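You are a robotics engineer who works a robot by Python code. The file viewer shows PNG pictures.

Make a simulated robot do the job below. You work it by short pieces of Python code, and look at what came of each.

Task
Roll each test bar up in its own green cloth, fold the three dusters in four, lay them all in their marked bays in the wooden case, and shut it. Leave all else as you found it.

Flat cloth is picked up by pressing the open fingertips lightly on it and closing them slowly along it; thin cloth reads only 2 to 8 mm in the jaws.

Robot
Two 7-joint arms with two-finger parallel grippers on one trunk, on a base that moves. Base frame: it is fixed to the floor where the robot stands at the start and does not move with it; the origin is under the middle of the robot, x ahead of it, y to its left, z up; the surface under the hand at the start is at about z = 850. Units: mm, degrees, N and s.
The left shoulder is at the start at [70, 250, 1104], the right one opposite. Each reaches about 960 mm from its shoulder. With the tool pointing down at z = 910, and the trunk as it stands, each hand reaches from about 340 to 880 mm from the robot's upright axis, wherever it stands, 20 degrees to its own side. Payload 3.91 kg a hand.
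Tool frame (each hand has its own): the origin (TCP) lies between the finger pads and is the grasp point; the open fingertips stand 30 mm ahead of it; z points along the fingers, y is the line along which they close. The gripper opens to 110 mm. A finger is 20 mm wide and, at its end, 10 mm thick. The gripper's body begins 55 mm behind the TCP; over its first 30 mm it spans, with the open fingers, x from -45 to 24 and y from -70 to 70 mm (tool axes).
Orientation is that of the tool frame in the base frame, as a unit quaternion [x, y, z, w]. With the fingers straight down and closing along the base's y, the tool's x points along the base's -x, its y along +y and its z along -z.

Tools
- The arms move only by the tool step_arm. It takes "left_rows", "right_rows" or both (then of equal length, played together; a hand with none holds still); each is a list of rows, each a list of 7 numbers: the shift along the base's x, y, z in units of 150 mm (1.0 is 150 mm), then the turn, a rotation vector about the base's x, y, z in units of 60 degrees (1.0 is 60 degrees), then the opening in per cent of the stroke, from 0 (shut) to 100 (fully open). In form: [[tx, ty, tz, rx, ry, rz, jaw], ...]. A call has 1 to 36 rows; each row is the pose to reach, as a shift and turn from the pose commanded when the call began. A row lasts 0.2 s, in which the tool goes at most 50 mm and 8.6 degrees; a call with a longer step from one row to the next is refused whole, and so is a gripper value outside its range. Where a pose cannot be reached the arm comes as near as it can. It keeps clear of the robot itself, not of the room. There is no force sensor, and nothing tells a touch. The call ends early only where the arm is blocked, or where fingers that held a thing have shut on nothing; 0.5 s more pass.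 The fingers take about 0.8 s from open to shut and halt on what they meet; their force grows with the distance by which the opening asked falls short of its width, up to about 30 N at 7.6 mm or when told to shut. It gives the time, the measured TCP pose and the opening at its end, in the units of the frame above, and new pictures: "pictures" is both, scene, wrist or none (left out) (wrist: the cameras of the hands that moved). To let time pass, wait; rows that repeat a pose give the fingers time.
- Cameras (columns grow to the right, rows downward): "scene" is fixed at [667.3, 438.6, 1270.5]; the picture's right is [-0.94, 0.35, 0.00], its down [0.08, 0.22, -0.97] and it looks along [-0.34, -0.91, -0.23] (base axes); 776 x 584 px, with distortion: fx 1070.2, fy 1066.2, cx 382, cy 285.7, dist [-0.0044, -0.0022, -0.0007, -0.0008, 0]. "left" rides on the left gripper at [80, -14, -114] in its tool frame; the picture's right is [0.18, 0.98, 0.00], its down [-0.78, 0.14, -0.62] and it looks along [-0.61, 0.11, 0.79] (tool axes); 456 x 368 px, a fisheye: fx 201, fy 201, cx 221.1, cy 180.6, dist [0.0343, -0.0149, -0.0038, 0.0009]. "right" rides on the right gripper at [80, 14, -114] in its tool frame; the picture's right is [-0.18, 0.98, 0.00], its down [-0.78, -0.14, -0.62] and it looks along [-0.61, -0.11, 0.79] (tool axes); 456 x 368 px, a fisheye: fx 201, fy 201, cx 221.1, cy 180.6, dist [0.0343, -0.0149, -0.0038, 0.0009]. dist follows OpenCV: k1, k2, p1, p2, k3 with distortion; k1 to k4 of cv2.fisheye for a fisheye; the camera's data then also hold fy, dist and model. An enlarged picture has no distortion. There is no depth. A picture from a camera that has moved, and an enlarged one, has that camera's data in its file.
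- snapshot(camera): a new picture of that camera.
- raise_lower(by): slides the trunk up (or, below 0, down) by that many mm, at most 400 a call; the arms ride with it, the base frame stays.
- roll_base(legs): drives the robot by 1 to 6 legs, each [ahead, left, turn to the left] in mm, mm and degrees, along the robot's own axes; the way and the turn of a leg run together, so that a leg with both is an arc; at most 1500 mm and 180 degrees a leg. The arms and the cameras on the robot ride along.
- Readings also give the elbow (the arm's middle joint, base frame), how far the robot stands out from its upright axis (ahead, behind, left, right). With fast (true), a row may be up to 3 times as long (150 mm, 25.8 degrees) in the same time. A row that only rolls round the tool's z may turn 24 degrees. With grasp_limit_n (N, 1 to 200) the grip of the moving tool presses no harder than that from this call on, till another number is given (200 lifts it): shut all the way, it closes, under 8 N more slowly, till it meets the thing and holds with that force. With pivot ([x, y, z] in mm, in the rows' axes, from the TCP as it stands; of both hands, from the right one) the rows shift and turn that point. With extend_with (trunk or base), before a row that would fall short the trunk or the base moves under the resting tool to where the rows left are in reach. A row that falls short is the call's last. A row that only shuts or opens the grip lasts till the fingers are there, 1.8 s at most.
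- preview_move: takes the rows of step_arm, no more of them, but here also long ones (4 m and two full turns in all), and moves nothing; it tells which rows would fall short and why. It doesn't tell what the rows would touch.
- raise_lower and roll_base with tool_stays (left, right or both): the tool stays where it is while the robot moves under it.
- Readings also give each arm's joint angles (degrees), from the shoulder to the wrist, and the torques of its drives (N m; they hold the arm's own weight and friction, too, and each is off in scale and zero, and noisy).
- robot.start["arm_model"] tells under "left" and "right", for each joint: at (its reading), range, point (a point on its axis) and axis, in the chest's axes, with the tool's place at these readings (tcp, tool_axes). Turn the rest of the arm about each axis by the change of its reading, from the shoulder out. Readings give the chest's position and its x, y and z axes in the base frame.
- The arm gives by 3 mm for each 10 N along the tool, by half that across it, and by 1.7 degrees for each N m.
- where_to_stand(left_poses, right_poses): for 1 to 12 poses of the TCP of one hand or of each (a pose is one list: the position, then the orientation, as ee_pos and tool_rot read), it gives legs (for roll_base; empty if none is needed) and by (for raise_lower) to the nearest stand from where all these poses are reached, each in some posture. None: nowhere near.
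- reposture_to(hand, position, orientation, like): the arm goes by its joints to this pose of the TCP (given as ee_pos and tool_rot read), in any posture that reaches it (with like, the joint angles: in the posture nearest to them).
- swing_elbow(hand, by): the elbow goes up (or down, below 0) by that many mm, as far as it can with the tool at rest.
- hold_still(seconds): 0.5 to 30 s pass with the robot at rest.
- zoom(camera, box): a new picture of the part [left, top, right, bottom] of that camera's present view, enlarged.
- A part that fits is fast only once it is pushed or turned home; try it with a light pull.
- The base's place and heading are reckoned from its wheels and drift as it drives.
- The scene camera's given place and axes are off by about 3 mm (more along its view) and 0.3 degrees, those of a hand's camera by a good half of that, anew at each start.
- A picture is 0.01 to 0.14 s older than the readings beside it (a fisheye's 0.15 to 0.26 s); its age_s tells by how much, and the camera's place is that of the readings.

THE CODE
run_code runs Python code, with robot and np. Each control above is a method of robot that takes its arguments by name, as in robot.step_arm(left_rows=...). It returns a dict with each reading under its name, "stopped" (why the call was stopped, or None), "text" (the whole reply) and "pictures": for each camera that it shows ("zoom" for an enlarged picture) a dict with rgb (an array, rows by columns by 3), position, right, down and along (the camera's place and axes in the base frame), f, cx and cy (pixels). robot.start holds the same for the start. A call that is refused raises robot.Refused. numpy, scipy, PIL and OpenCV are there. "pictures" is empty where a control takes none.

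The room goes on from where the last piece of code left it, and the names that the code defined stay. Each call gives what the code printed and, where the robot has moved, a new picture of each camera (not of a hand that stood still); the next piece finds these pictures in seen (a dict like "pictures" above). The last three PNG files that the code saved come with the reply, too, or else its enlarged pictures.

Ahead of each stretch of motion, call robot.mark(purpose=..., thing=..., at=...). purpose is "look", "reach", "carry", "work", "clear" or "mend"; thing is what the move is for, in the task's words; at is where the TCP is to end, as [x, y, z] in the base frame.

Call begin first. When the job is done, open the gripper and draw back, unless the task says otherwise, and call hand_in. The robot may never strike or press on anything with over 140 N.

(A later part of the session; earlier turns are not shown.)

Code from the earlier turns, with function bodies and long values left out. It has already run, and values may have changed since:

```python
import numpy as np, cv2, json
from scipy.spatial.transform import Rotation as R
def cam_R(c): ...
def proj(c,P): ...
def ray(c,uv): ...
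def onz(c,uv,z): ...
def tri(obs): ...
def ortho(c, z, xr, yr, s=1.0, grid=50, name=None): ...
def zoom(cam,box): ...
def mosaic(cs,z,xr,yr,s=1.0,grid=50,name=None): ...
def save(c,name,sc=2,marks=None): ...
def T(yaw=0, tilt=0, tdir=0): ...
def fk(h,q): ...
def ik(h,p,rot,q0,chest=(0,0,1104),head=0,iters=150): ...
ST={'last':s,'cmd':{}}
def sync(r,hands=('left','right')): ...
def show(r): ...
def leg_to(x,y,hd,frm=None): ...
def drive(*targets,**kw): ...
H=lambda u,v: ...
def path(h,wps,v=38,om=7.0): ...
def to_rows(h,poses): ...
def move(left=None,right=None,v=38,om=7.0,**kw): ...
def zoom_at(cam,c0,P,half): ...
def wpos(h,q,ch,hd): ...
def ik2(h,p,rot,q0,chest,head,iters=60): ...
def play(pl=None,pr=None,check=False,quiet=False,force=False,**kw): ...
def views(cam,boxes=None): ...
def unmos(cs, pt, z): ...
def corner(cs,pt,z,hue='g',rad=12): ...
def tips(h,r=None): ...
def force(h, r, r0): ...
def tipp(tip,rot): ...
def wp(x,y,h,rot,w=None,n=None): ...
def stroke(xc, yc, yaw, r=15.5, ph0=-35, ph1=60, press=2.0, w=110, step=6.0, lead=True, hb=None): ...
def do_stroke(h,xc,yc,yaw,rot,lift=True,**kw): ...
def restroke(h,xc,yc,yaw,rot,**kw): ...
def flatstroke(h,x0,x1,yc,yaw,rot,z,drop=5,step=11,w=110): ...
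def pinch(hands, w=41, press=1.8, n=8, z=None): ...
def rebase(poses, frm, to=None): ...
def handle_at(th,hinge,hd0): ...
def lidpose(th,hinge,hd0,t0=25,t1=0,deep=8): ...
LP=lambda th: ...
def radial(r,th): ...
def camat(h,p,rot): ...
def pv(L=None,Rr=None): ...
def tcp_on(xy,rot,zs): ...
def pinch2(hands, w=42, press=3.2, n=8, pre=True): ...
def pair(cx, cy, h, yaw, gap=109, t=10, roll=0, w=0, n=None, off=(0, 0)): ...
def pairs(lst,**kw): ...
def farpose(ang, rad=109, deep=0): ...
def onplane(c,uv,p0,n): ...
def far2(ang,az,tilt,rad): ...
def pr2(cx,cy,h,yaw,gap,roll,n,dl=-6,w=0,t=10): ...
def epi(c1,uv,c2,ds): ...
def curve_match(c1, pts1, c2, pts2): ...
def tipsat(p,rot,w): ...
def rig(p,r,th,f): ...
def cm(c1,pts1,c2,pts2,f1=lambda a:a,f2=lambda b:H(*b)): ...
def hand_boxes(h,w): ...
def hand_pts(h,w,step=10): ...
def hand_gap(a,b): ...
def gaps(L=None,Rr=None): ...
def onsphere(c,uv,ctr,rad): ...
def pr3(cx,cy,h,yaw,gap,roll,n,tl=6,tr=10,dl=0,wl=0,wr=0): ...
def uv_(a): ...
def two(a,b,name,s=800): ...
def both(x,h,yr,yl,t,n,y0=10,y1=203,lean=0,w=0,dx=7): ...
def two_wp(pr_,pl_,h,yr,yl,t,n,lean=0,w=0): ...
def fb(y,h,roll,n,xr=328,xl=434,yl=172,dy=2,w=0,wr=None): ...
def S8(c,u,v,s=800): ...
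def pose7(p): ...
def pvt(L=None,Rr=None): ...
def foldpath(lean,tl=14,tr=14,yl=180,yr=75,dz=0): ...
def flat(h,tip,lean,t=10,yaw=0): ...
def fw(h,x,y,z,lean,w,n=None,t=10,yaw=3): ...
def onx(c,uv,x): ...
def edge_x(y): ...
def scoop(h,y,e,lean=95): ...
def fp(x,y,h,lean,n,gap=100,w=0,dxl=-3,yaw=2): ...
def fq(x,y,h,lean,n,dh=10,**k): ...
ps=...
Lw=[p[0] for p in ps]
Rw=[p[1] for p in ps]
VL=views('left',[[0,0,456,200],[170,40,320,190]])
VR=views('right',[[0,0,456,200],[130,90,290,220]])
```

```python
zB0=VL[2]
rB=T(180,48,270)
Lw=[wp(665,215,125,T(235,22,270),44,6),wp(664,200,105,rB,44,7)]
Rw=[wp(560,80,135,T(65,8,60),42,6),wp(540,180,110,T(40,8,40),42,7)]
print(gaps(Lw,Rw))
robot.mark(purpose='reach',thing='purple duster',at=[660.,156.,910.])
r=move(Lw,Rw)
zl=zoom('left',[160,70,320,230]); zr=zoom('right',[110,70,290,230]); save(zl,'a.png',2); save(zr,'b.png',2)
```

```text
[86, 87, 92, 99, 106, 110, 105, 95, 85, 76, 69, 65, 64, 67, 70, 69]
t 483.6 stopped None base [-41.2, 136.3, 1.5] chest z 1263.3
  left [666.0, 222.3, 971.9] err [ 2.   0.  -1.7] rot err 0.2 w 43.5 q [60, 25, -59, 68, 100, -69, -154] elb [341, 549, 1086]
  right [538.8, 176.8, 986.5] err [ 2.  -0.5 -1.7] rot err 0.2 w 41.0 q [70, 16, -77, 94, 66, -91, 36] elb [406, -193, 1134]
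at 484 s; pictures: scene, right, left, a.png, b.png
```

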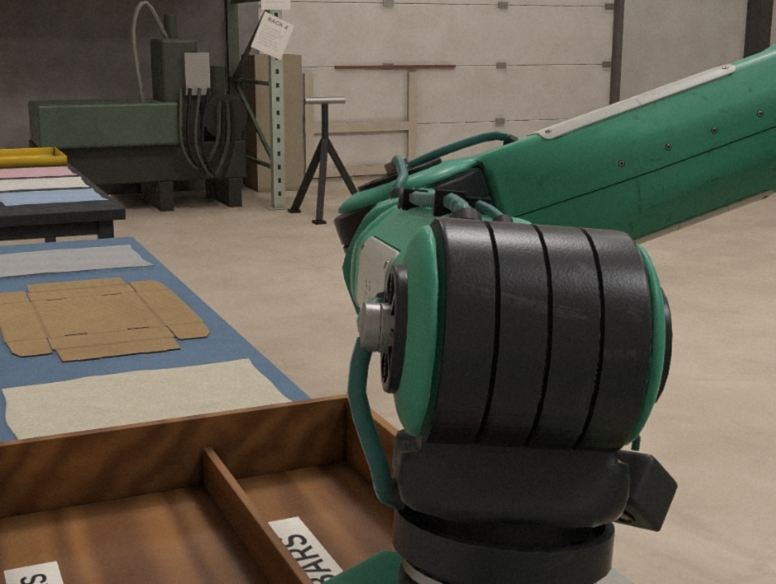

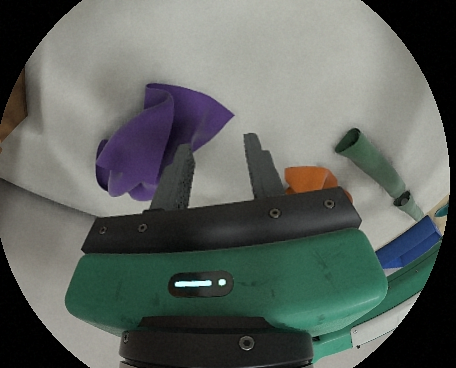

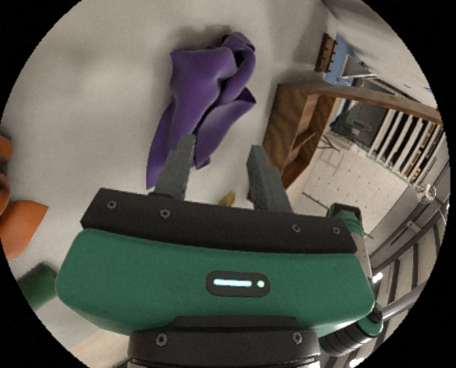

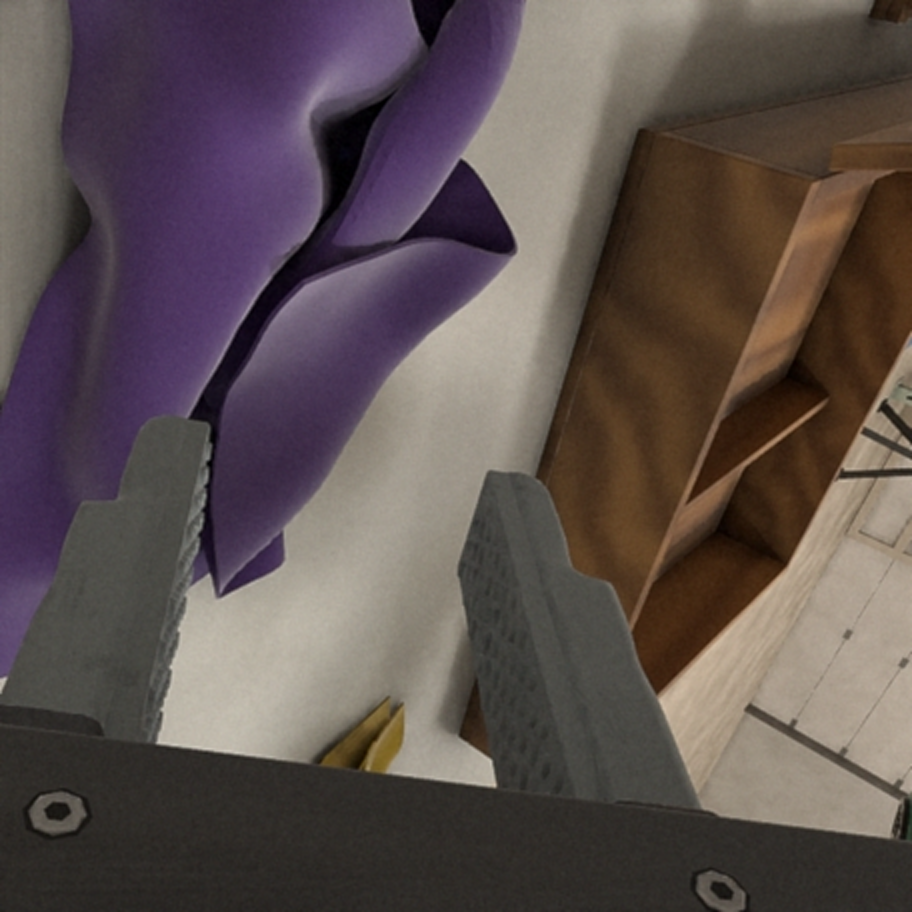

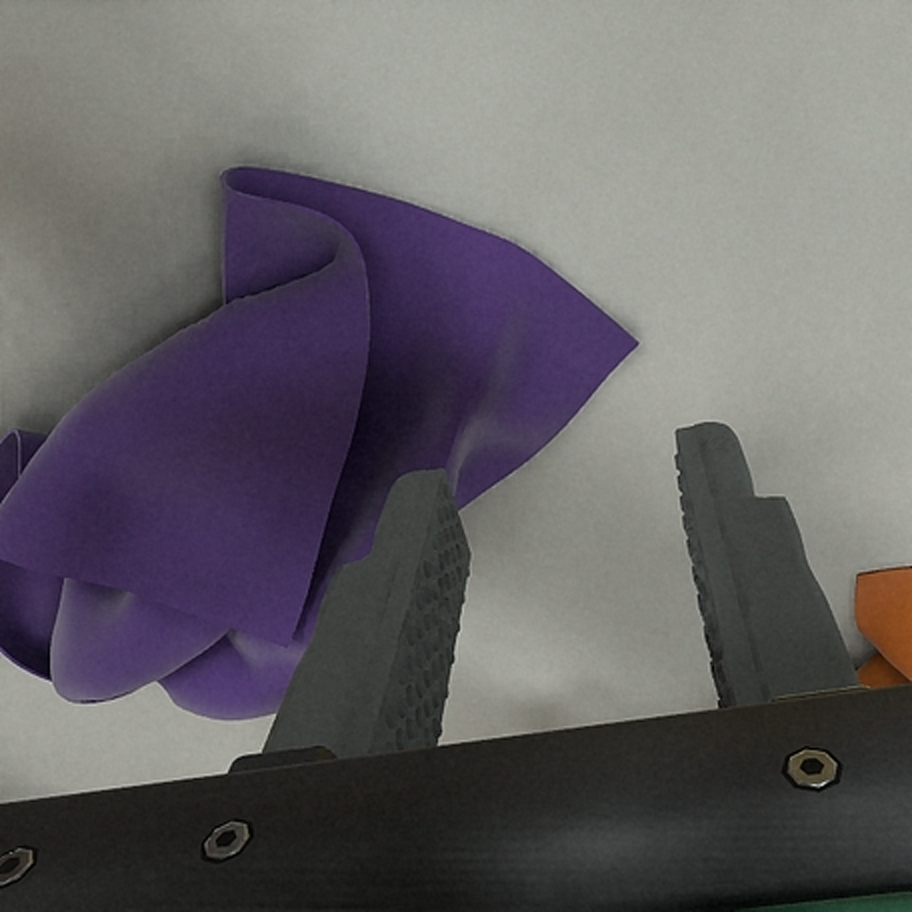

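```python
print('B',tri([(zB0,H(678,499)),(zl,H(302,280)),(zr,H(292,645))]),tri([(zB0,H(678,499)),(zl,H(302,280))]))
print('A',onz(zr,H(638,343),850),onz(zr,H(515,243),850),onz(zr,H(540,447),850))
cm(zB0,[(620,462),(560,433),(480,405),(400,383)],zl,[(302,280),(262,335),(230,390),(214,440),(212,520),(220,595)],f1=lambda a:H(*a))
print('ridge'); print(tri([(zB0,H(765,545)),(zl,H(315,112))]))
zl2=zoom('left',[185,85,245,145]); save(zl2,'a.png',2)
```

```text
B (array([677.6, 151.5, 895.3]), array([2.6, 1. , 2.1])) (array([677.5, 154.4, 897.8]), array([1., 1.]))
A [[550.66821661 207.13306566 850.        ]] [[542.57766618 161.70053741 850.        ]] [[597.36356664 198.75177177 850.        ]]
(620, 462) (array([662.3, 156. , 890.5]), array([0., 0.])) [260. 339.]
(560, 433) (array([647.9, 155. , 883.1]), array([0., 0.])) [233. 384.]
(480, 405) (array([628.4, 152.5, 876.4]), array([0., 0.])) [214. 443.]
(400, 383) (array([608. , 151.4, 877.7]), array([0., 0.])) [212. 512.]
ridge
(array([707.9, 147.5, 888.1]), array([1.1, 1.1]))
at 484 s; pictures: a.png
```

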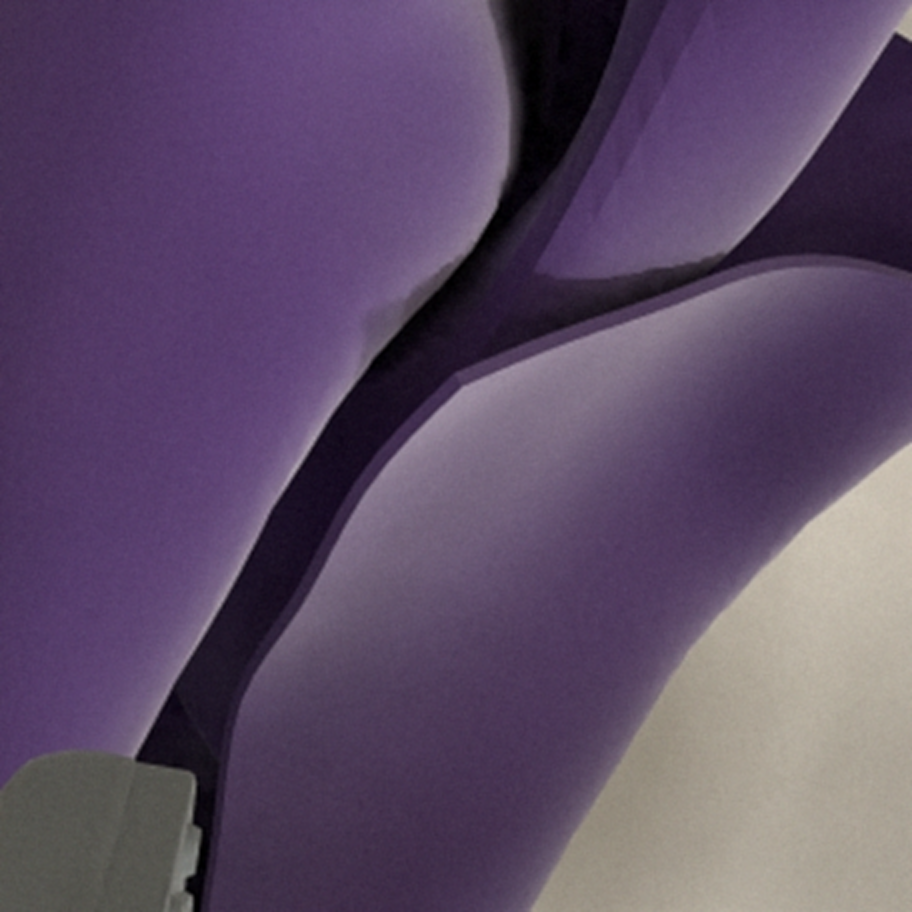

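```python
A_=np.array([550.7,207.1]); ba=-55.
hp={'right':(A_+35*uv_(ba),T(ba+90),10*uv_(ba))}
rB=T(180,60,270); tB=np.array([662,134,886.]); zt=rB.apply([0,0,1])
Lw=[(tipp(tB-48*zt+[0,0,4],rB),rB,30,5)]; Rw=[([*hp['right'][0],885],hp['right'][1],42,5)]
print(gaps(Lw+[(tipp(tB,rB),rB,30,3)],Rw))
robot.mark(purpose='reach',thing='purple duster',at=[*map(float,hp['right'][0]),877.])
r=move(Lw,Rw,quiet=True)
r=move(None,[([*hp['right'][0],876.2],None,42,2)])
r=move([(tipp(tB,rB),rB,30,4)],[(None,None,38,1),([*(hp['right'][0]+hp['right'][2]),876.2],None,0,8)])
zl2=zoom('left',[170,90,280,200]); zr2=zoom('right',[110,60,290,240]); two(zl2,zr2,'a.png')
```

```text
[63, 53, 43, 32, 24, 16, 6, 0]
t 486.0 stopped None base [-41.2, 136.3, 1.5] chest z 1265.2
  left [663.0, 201.4, 927.7] err [ 1.  -0.1 -1.3] rot err 0.2 w 29.4 q [52, 22, -54, 62, 108, -65, -166] elb [325, 525, 1045]
  right [572.9, 178.3, 879.1] err [ 2.1 -0.1  2.9] rot err 0.1 w 41.0 q [65, 9, -81, 74, 65, -87, 30] elb [398, -150, 1098]
t 488.2 stopped None base [-41.2, 136.3, 1.5] chest z 1265.1
  left [662.8, 160.2, 899.4] err [ 0.8  0.2 -1.6] rot err 0.2 w 29.4 q [52, 16, -55, 58, 106, -63, -168] elb [330, 491, 1033]
  right [577.5, 171.5, 879.1] err [1.  1.3 2.9] rot err 0.5 w 2.5 q [65, 10, -81, 74, 65, -87, 29] elb [397, -155, 1098]
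at 488 s; pictures: scene, right, left, a.png
```

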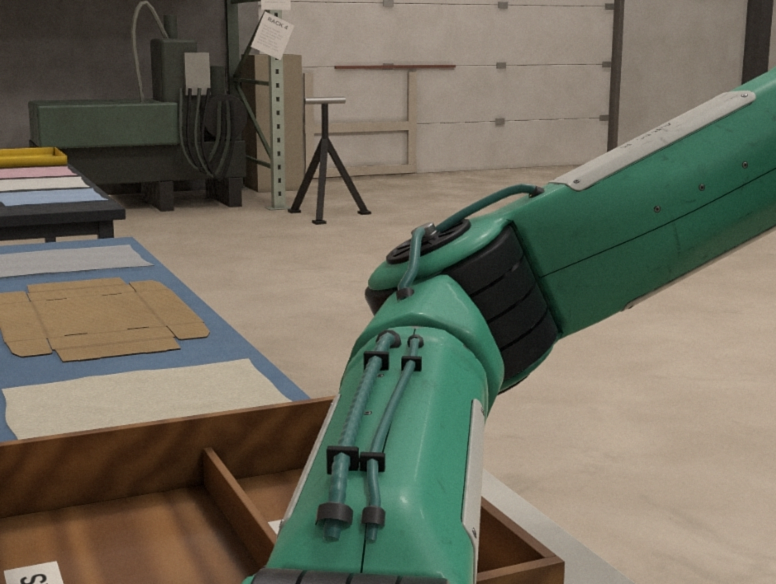

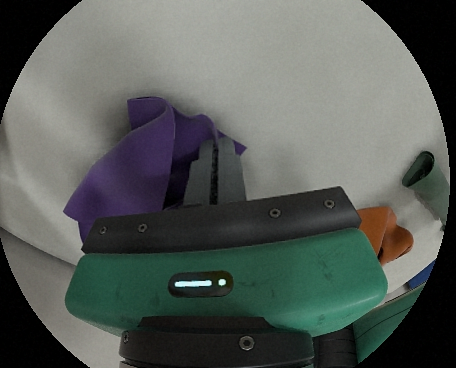

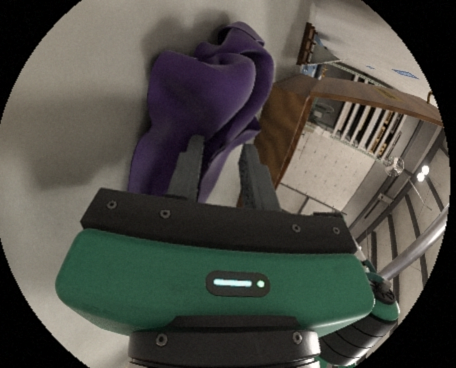

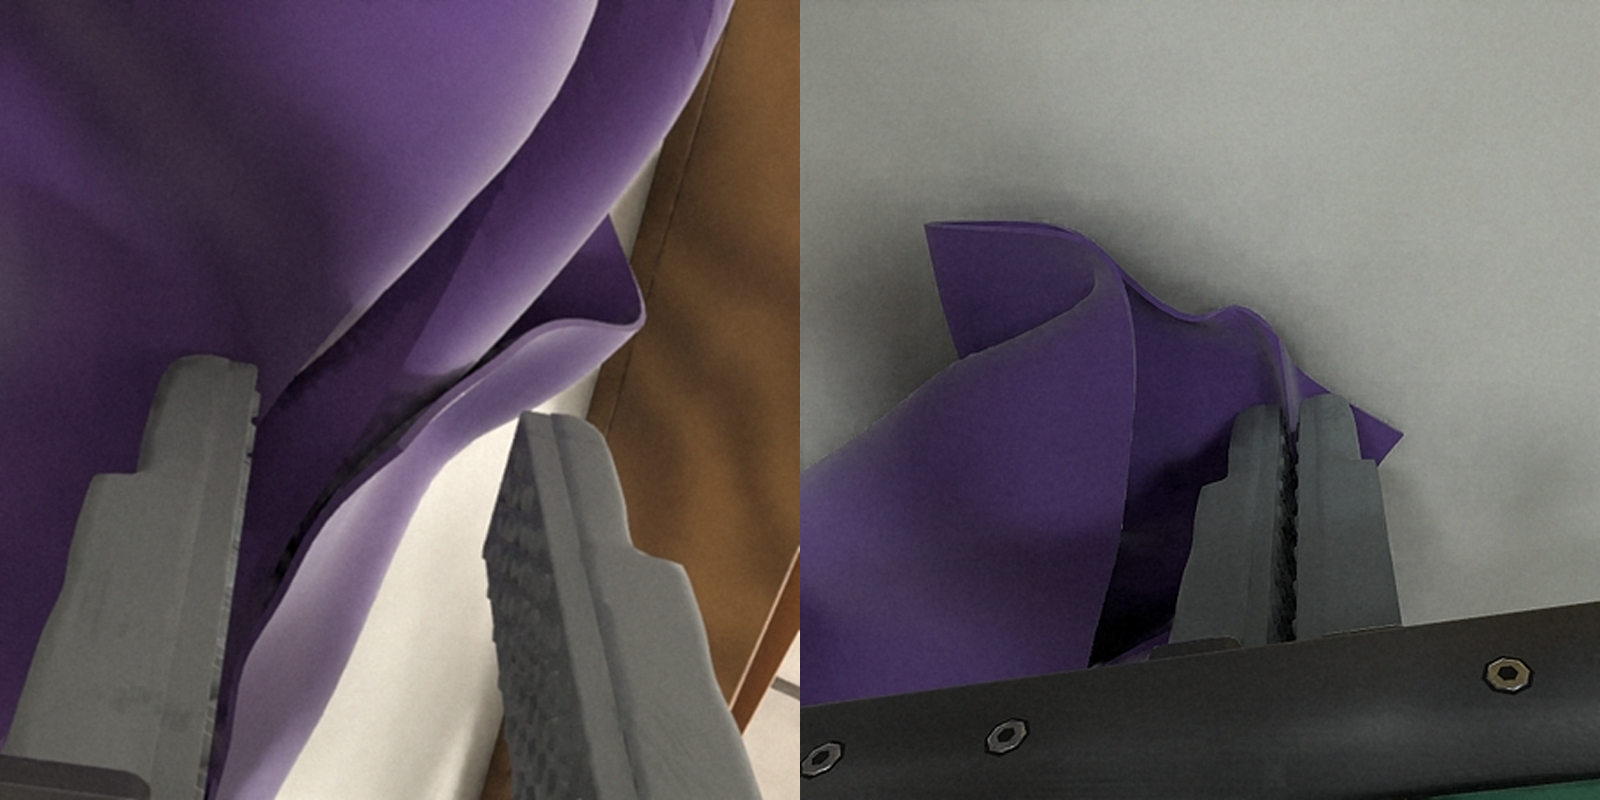

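```python
for x in (665,675,685): print(x,onx(zl2,S8(zl2,400,447),x),onx(zl2,S8(zl2,642,318),x),onx(zl2,S8(zl2,245,665),x-35))
print(tips('left').round(0))
print('R view edge',[onz(zr2,S8(zr2,290,668),z).round(0) for z in (880,890,900)])
print(hand_gap(ST['cmd']['left'],ST['cmd']['right']))
```

```text
665 [665.  132.7 888.4] [665.   65.6 895.6] [630.  141.5 877.1]
675 [675.  150.1 895.7] [675.   91.8 901.9] [640.  152.7 883.1]
685 [685.  167.5 903.1] [685.  118.  908.3] [650.  163.8 889.1]
[[673. 127. 897.]
 [673. 122. 906.]
 [673. 142. 872.]
 [673. 147. 863.]
 [653. 127. 897.]
 [653. 122. 906.]
 [653. 142. 872.]
 [653. 146. 863.]]
R view edge [array([[633., 142., 880.]]), array([[621., 141., 890.]]), array([[610., 140., 900.]])]
0
at 488 s; pictures: none, as the robot has not moved
```

```python
pR,rR,_=ST['cmd']['right']; tA=pR+rR.apply([0,0,30]); tA[2]=853
rR2=T(35,18,10)
tB2=tB+np.array([-3,-10,-1.])
Rw=[(tipp(tA,rR2),rR2,0,3)]; Lw=[(None,None,30,2),(tipp(tB2,rB),rB,28,2),(None,None,0,4)]
g=gaps(Lw,Rw); print(g)
if min(g[1:])>3:
    r=move(Lw,Rw)
    zl2=zoom('left',[170,90,280,200]); save(zl2,'a.png',2)
```

```text
[8, 19, 22, 18, 18, 18, 18, 18]
t 491.2 stopped None base [-41.2, 136.3, 1.5] chest z 1264.3
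  left [659.8, 149.7, 898.9] err [ 0.8 -0.3 -1.1] rot err 0.4 w 2.7 q [52, 16, -56, 58, 107, -62, -167] elb [332, 489, 1033]
  right [568.6, 168.6, 881.6] err [ 1.2 -0.   0.1] rot err 0.2 w 2.5 q [64, 16, -85, 88, 48, -79, 41] elb [389, -193, 1094]
at 491 s; pictures: scene, right, left, a.png
```

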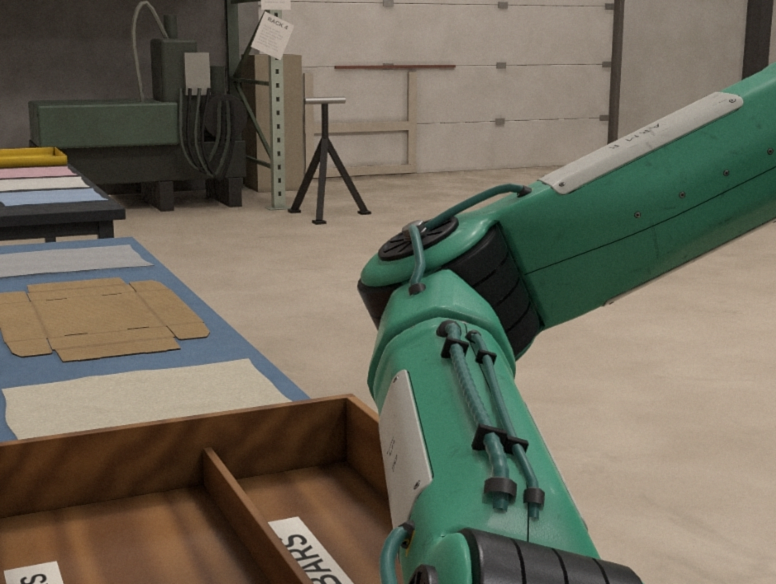

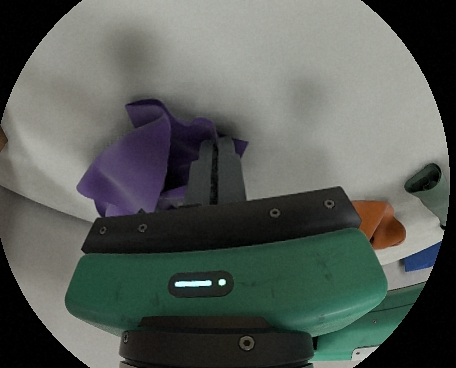

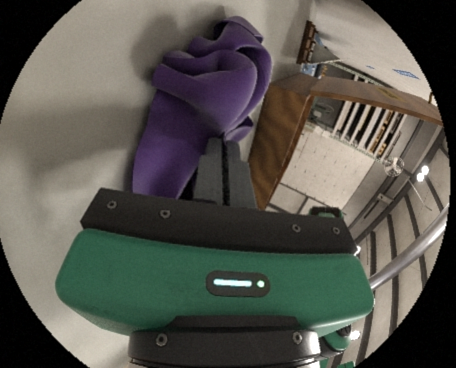

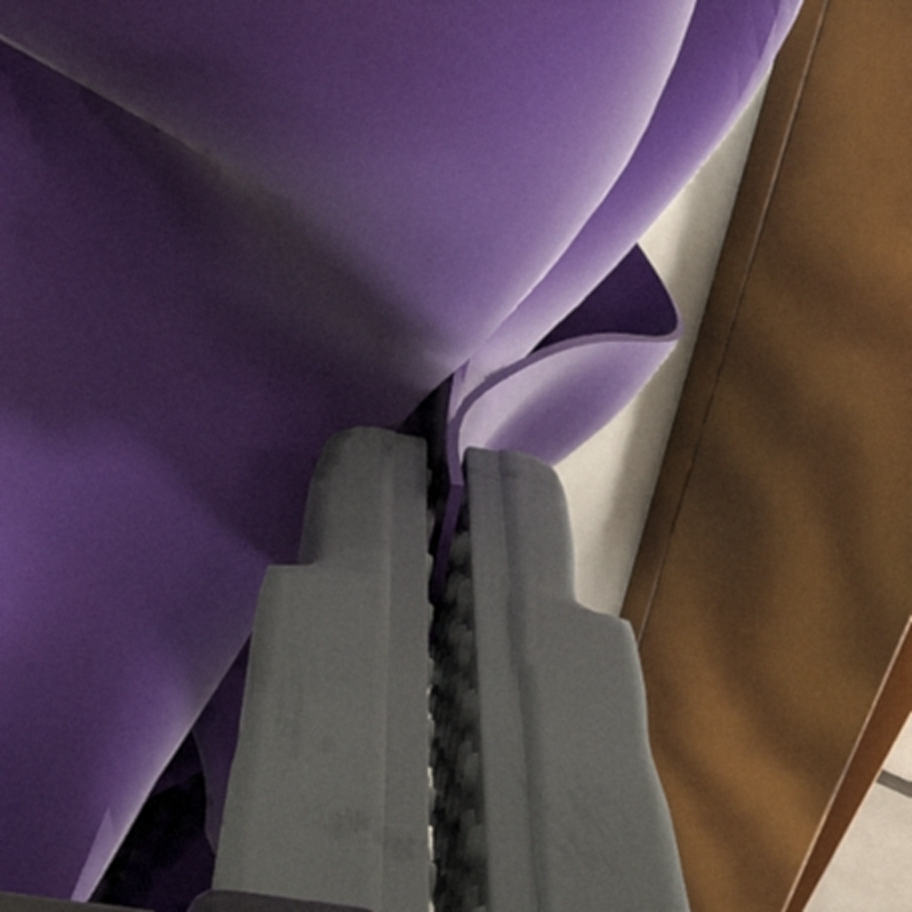

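```python
Lw=[wp(672,135,90,T(182,45,270),0,4),wp(705,190,200,T(184,20,260),0,5),wp(735,260,335,T(184,8,184),0,7)]
Rw=[wp(555,175,55,T(52,16,10),0,4),wp(520,210,180,T(95,12,10),0,5),wp(500,260,315,T(150,10,10),0,7)]
pl=path('left',Lw); pr=path('right',Rw); print(len(pl),len(pr))
g=gaps(Lw,Rw); print(g,pvt(Lw,Rw))
```

```text
16 18
[20, 28, 38, 45, 46, 53, 64, 76, 88, 100, 110, 118, 127, 136, 145, 147, 140, 138] OK
at 491 s; pictures: scene
```

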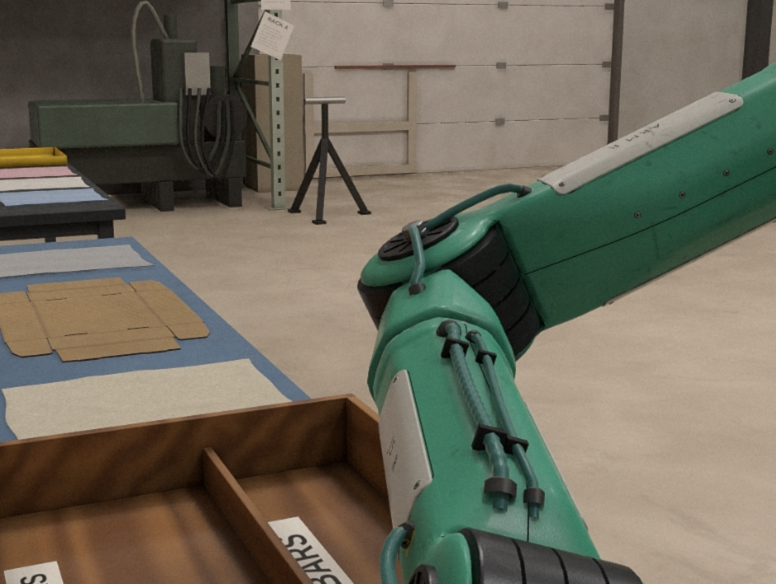

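```python
robot.mark(purpose='work',thing='purple duster',at=[float(v) for v in Rw[-1][0]])
r=move([wp(675,150,125,T(182,35,270),0,5)],[wp(555,180,95,T(65,16,10),0,5)])
zl2=zoom('left',[130,40,330,240]); save(zl2,'a.png',2)
```

```text
t 492.7 stopped None base [-41.2, 136.3, 1.5] chest z 1264.1
  left [677.0, 167.2, 997.0] err [ 2.  -0.  -1.1] rot err 0.3 w 2.5 q [69, 18, -67, 66, 92, -72, -140] elb [380, 503, 1131]
  right [548.8, 178.3, 970.9] err [ 1.9 -0.3 -1.4] rot err 0.4 w 2.5 q [74, 16, -87, 95, 60, -85, 16] elb [414, -192, 1160]
at 493 s; pictures: scene, right, left, a.png
```

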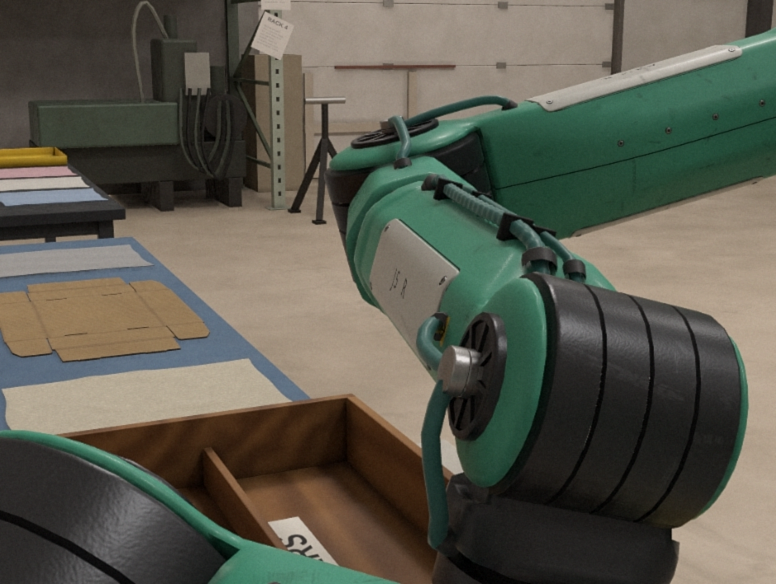

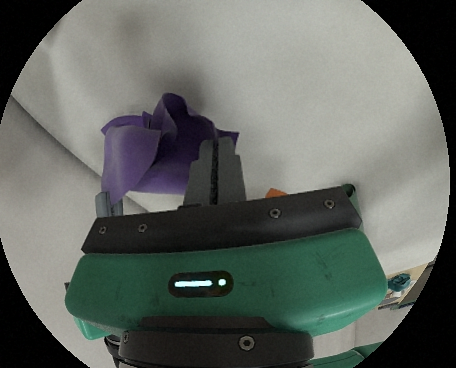

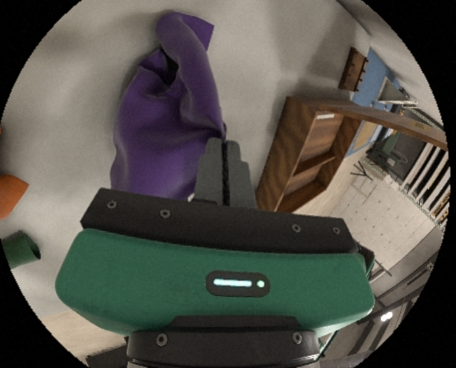

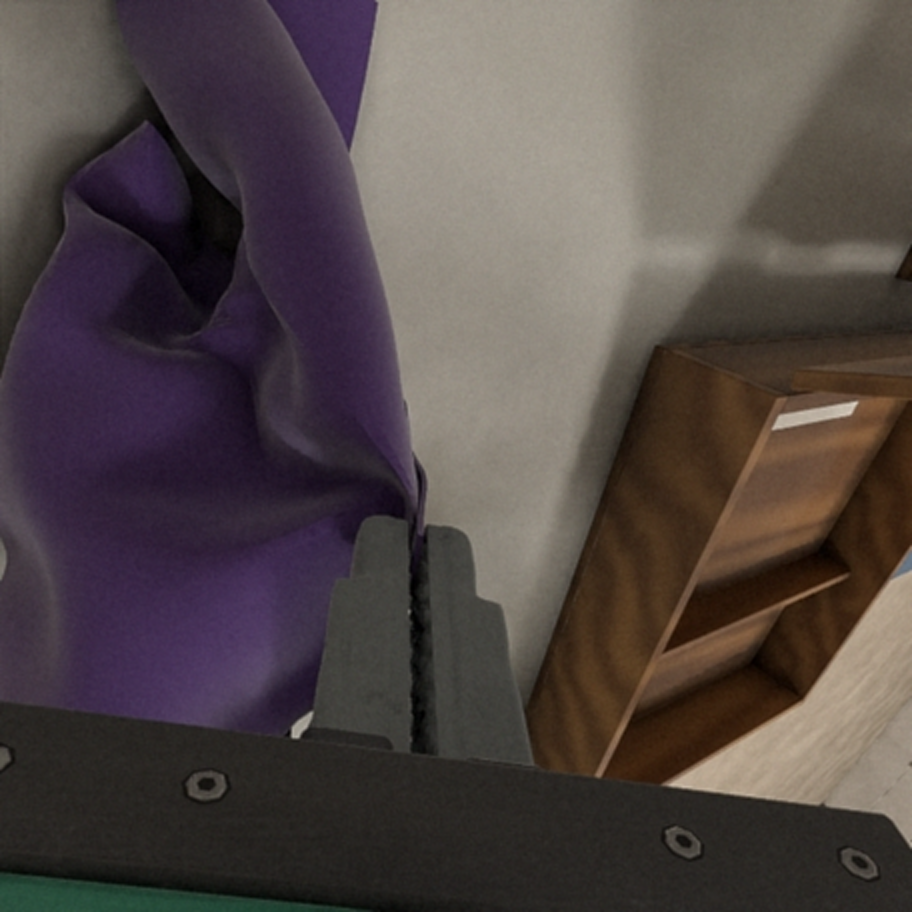

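```python
z1=zoom('left',[190,100,260,170]); z2=zoom('right',[80,110,190,220]); two(z1,z2,'a.png')
```

```text
at 493 s; pictures: a.png
```

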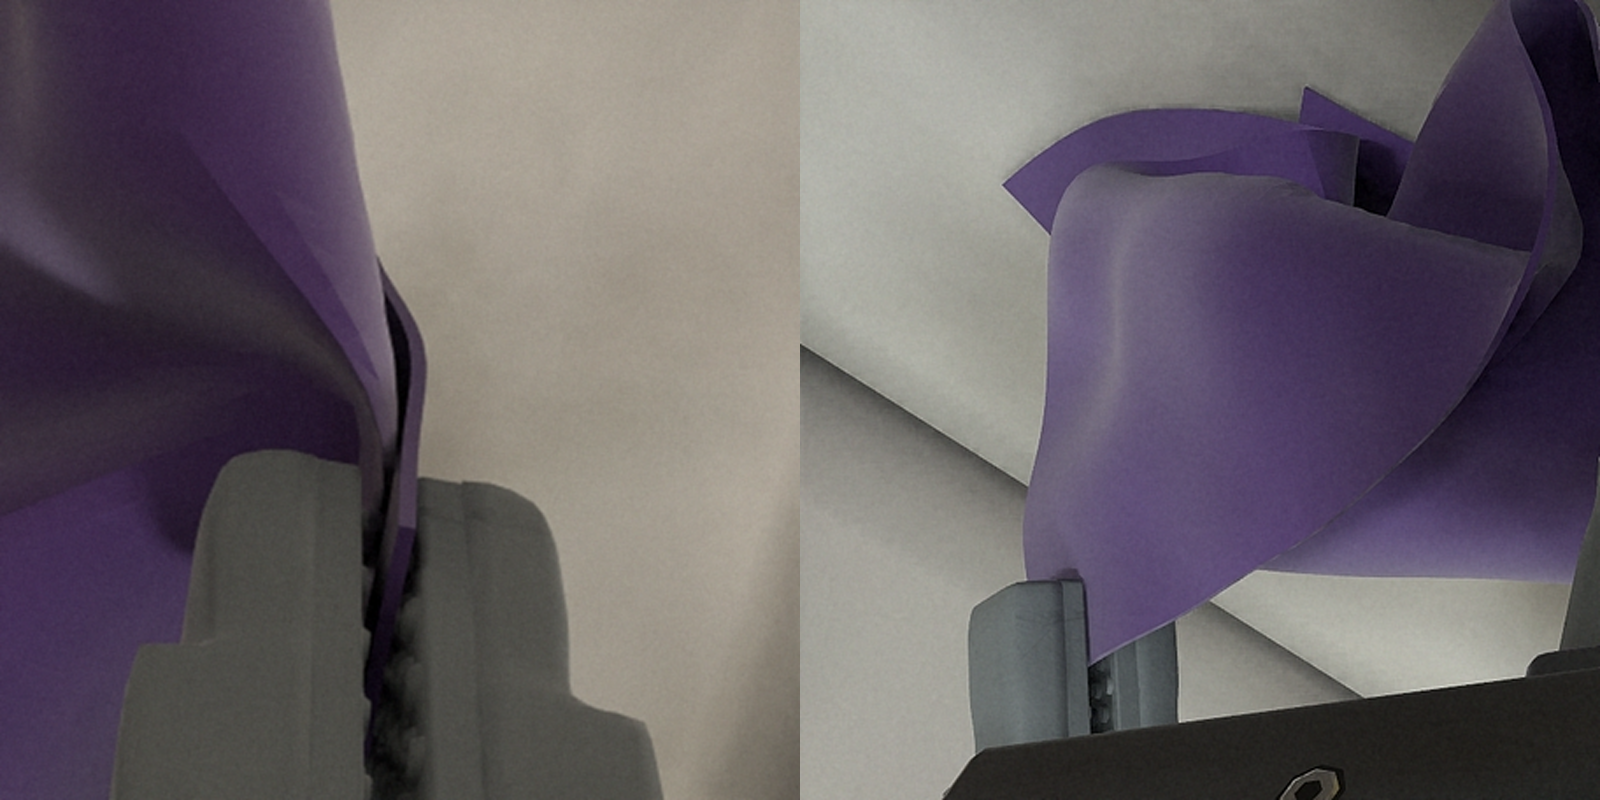

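```python
robot.mark(purpose='mend',thing='purple duster',at=[700.,170.,1085.])
r=move([wp(682,160,160,T(182,35,205),0,4)],None,grasp_limit_n=2.5,quiet=True); print(r['left_width'])
r=move([wp(688,170,212,T(182,40,186),0,6)],[wp(520,185,60,T(85,16,10),0,6)])
z1=zoom('left',[130,40,330,240]); z2=zoom('right',[20,40,240,260]); two(z1,z2,'a.png')
```

```text
Traceback (most recent call last):
  File "code190", line 2, in <module>
    r=move([wp(682,160,160,T(182,35,205),0,4)],None,grasp_limit_n=2.5,quiet=True); print(r['left_width'])
  File "code11", line 43, in move
    return play(path('left',left,v,om) if left else None,path('right',right,v,om) if right else None,**kw)
  File "code18", line 9, in play
    if 'every row is in reach' not in pv and not force: raise RuntimeError('preview: '+pv)
                                                        ^^^^^^^^^^^^^^^^^^^^^^^^^^^^^^^^^^
RuntimeError: preview: left hand would fall short: row 5, 6 (row 5: the arm is stretched; short by 5.0 mm and 4.0 degrees; no clear posture reaches the last pose from here; it does with the base 100.0 mm ahead and 0.0 to the left; it does with the tool turned by [3.0, -29.0, 7.0] degrees about the base axes; with extend_with the robot looks for a place from which the rows are in reach)
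at 493 s; pictures: scene
```

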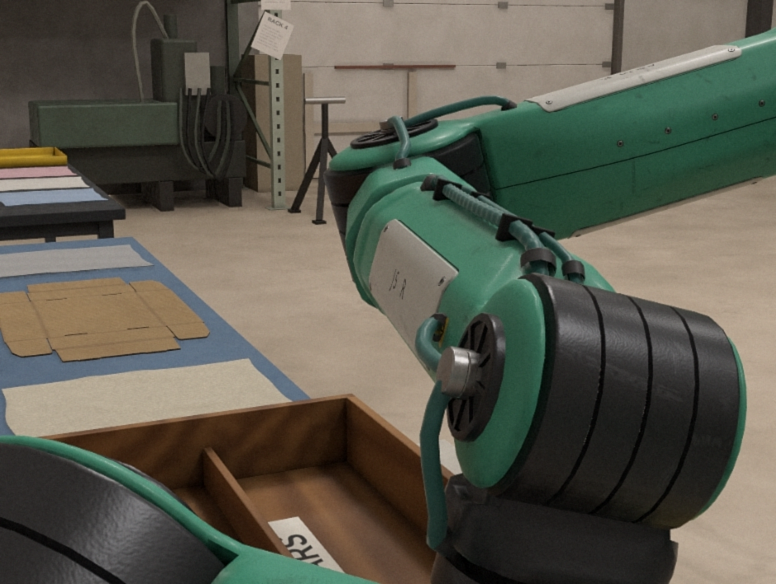

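```python
L1=[wp(648,175,150,T(182,30,225),0,4)]; R1=[wp(525,190,90,T(72,16,10),0,4)]
L2=[wp(622,200,215,T(182,30,186),0,6)]; R2=[wp(468,200,50,T(85,16,10),0,6)]
print(pvt(L1+L2,R1+R2),min(gaps(L1+L2,R1+R2)))
r=move([(None,None,0,1)],None,grasp_limit_n=2.5,quiet=True); print(r['left_width'],r['text'][:200])
r=move(L1+L2,R1+R2)
z1=zoom('left',[130,40,330,240]); z2=zoom('right',[20,40,240,260]); two(z1,z2,'a.png')
```

```text
OK 38
3.0 time_s: 493.9
left_ee_pos: [676.9, 166.6, 996.7]
left_tool_rot: [0.954, 0.018, -0.006, 0.298]
left_width: 3.0
left_joint angles: [68.7, 18.2, -67.4, 65.9, 91.9, -72.5, -140.1]
left_joint torques: [30.
t 496.4 stopped None base [-41.2, 136.3, 1.5] chest z 1263.9
  left [638.4, 201.0, 1087.6] err [ 1.5 -0.6 -1.9] rot err 0.2 w 2.3 q [86, 6, -82, 45, 104, -114, -136] elb [420, 418, 1241]
  right [461.7, 197.7, 927.0] err [ 1.8 -0.9 -0.3] rot err 0.2 w 2.5 q [72, 14, -94, 105, 55, -85, 10] elb [410, -181, 1140]
at 496 s; pictures: scene, right, left, a.png
```

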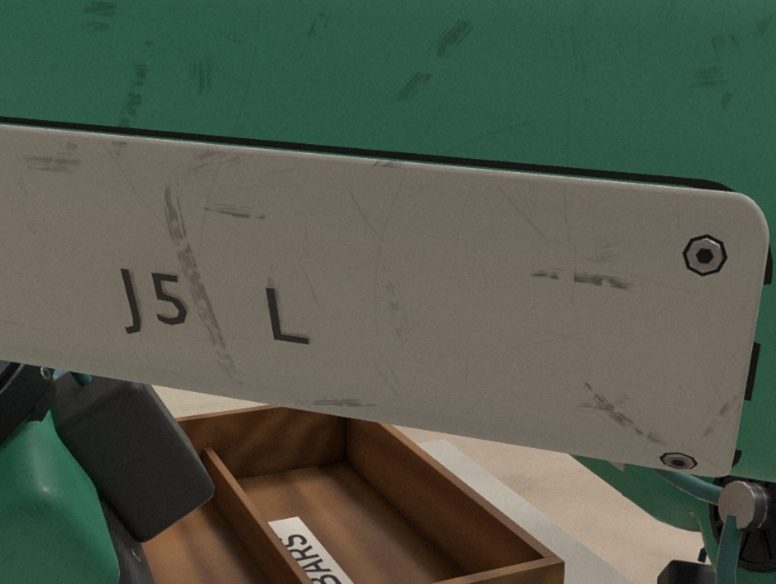

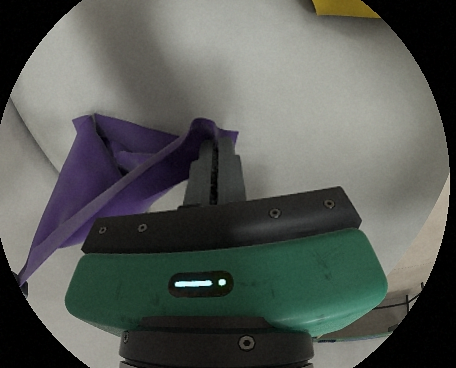

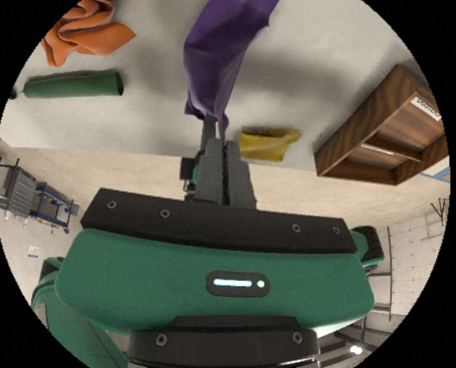

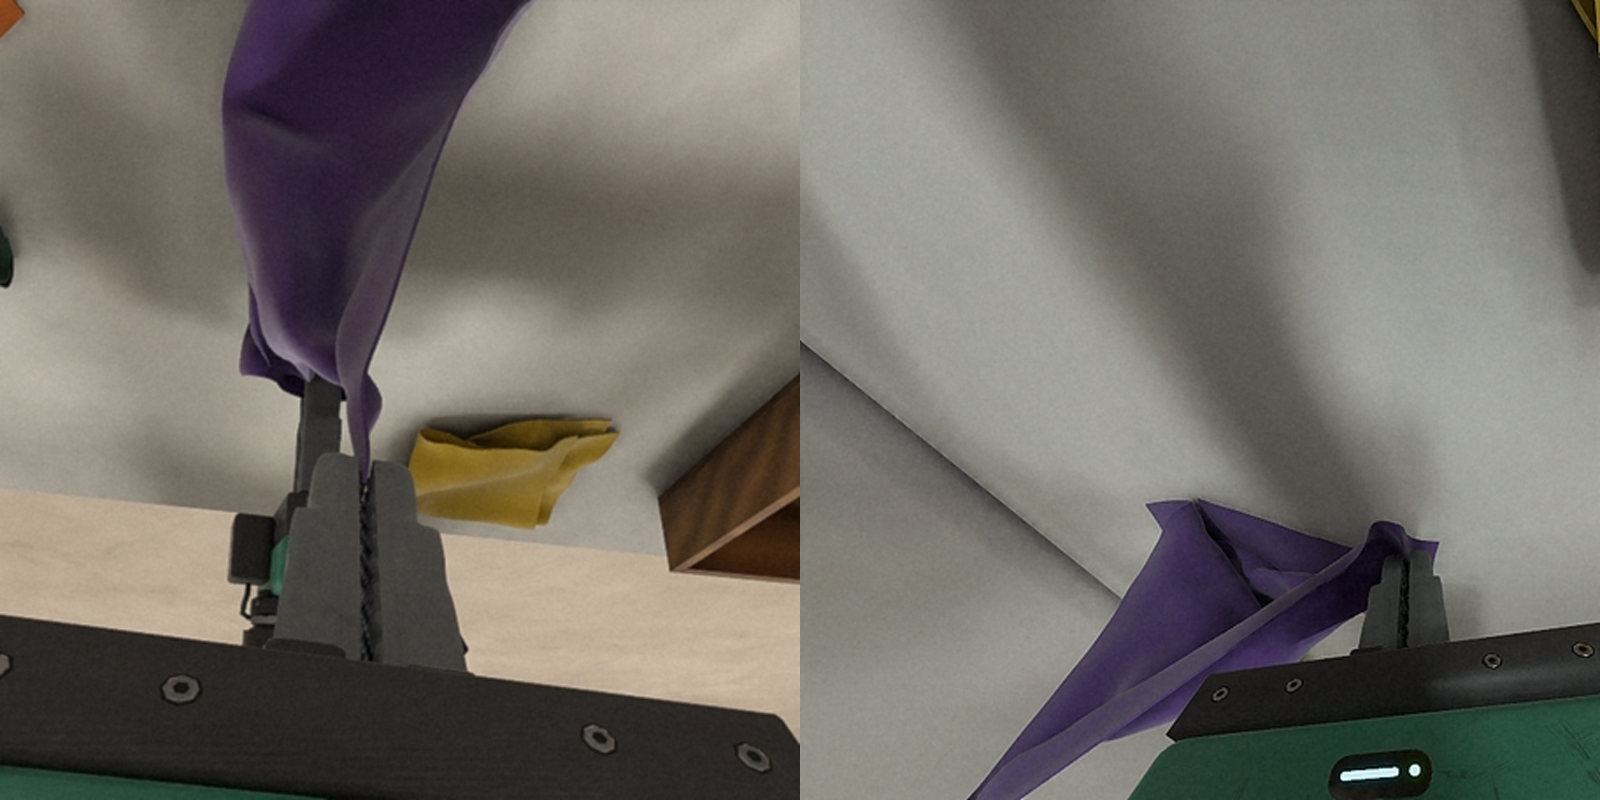

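```python
z1=zoom('left',[195,105,255,165]); save(z1,'c.png',1)
Lw=[wp(660,225,270,T(183,18,184),0,5),wp(722,265,338,T(184,8,184),0,6)]
Rw=[wp(478,225,160,T(112,13,10),0,5),wp(490,255,312,T(150,10,10),0,6)]
print(pvt(Lw,Rw),min(gaps(Lw,Rw)))
def tipd(L,Rr):
    pl=path('left',L); pr=path('right',Rr); n=max(len(pl),len(pr)); pl+=[pl[-1]]*(n-len(pl)); pr+=[pr[-1]]*(n-len(pr))
    return [round(float(np.linalg.norm((a[0]+a[1].apply([0,0,30]))-(b[0]+b[1].apply([0,0,30]))))) for a,b in zip(pl,pr)]
d=tipd(Lw,Rw); print(d)
if max(d)<240:
    robot.mark(purpose='work',thing='purple duster',at=[float(v) for v in Rw[-1][0]])
    r=move(Lw,Rw,grasp_limit_n=200)
    r=robot.hold_still(seconds=0.5); ST['last']=r
    z1=zoom('left',[110,0,340,230]); z2=zoom('right',[110,0,340,230]); two(z1,z2,'a.png')
```

```text
OK 113
[223, 220, 216, 214, 213, 213, 215, 219, 225, 230, 234]
t 499.7 stopped None base [-41.2, 136.3, 1.5] chest z 1264.2
  left [727.6, 264.9, 1214.8] err [ 1.4 -0.4 -1.4] rot err 0.5 w 1.7 q [100, 5, -87, 32, 97, -108, -149] elb [415, 410, 1337]
  right [487.6, 253.5, 1189.9] err [ 2.7 -0.6 -0.1] rot err 0.2 w 2.5 q [97, 5, -81, 93, 87, -98, -61] elb [432, -117, 1316]
at 500 s; pictures: scene, right, left, c.png, a.png
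```

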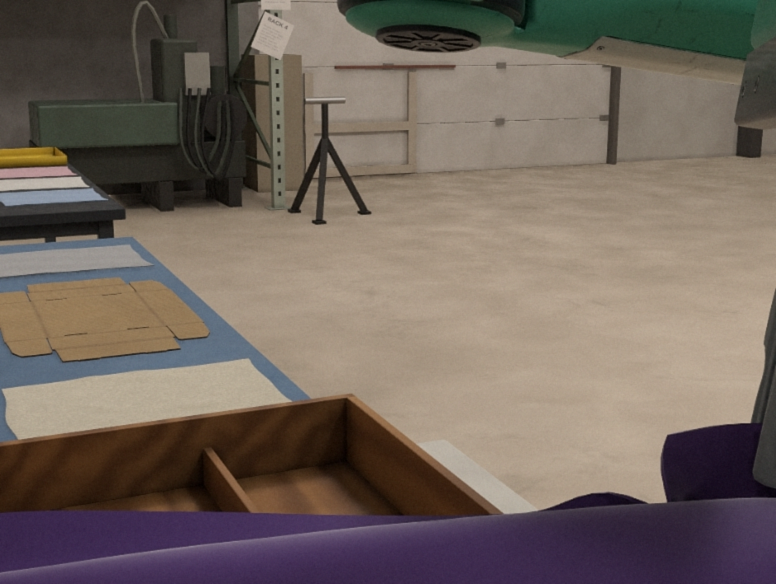

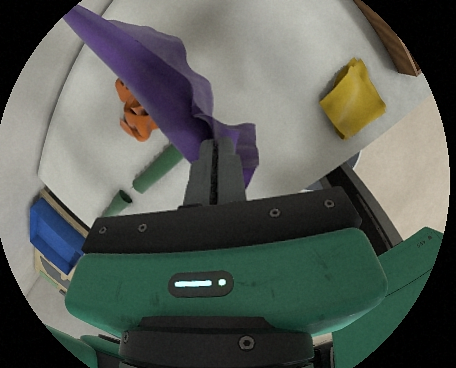

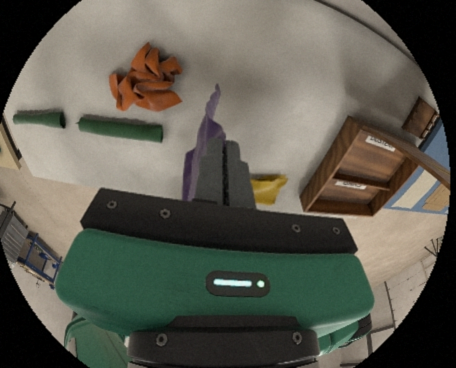

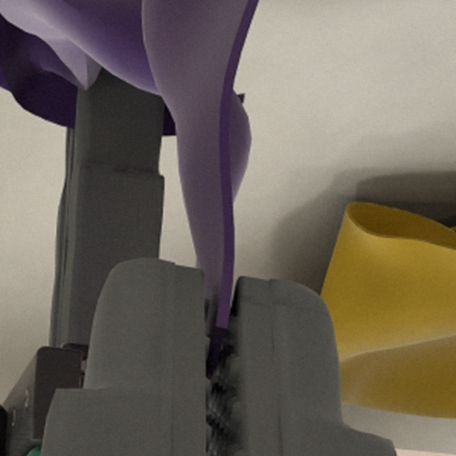

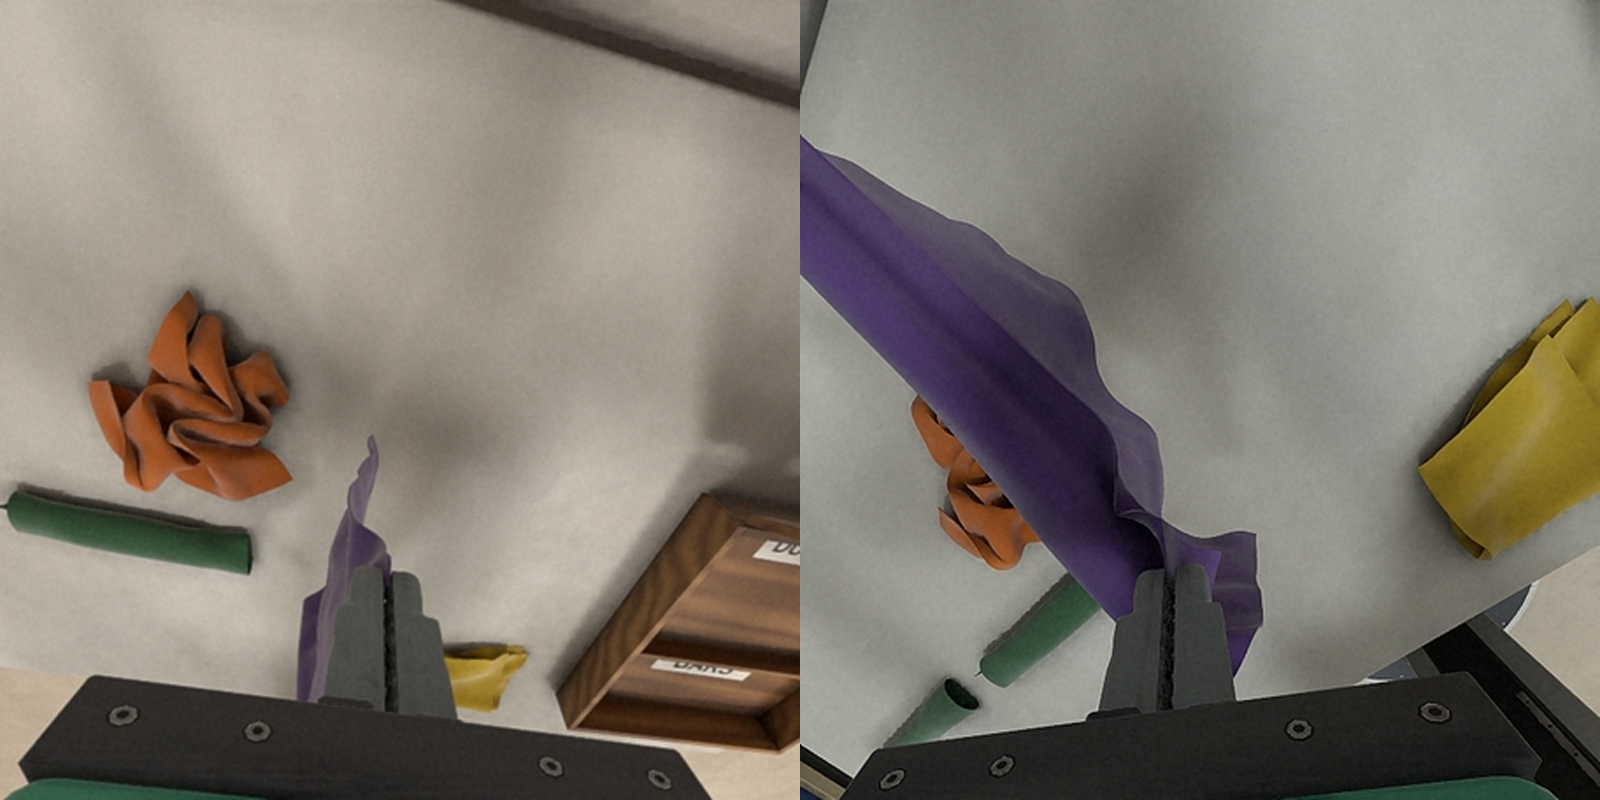

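```python
def lay(y,h,yr,roll,n,xr=488,xl=738,dh=26,dyl=0,w=0,wl=None,tr=8):
    Q=R.from_euler('x',roll,degrees=True)
    return wp(xl,y+dyl,h+dh,Q*T(182,6,182),w if wl is None else wl,n),wp(xr,y,h,Q*T(yr,tr,0),w,n)
ps=[lay(272,285,150,0,2),lay(240,250,150,6,3),lay(165,198,150,14,3),lay(88,142,152,16,3),lay(25,98,160,8,4)]
ps2=[lay(45,128,180,-6,3),lay(110,100,205,-20,4,dh=15),lay(150,15,222,-28,5,dh=0,dyl=25)]
Lw=[p[0] for p in ps]; Rw=[p[1] for p in ps]
for b in ((-41,136),(20,90),(40,60)):
    L=rebase([p[0][:3] for p in ps+ps2],(b[0],b[1],1.5)); Rr=rebase([p[1][:3] for p in ps+ps2],(b[0],b[1],1.5))
    print(b,pvt(L,Rr))
print(ST['last']['stands out'])
```

```text
(-41, 136) left hand would fall short: row 5, 6, 7, 8, 9, 10, 11, 12, 13, 14, 15, 16, 21, 22, 23 (row 5: joint 4 at its end (1 is at the shoulder); short by 21.0
(20, 90) OK
(40, 60) OK
[900.0, 290.0, 340.0, 320.0]
at 502 s; pictures: scene
```

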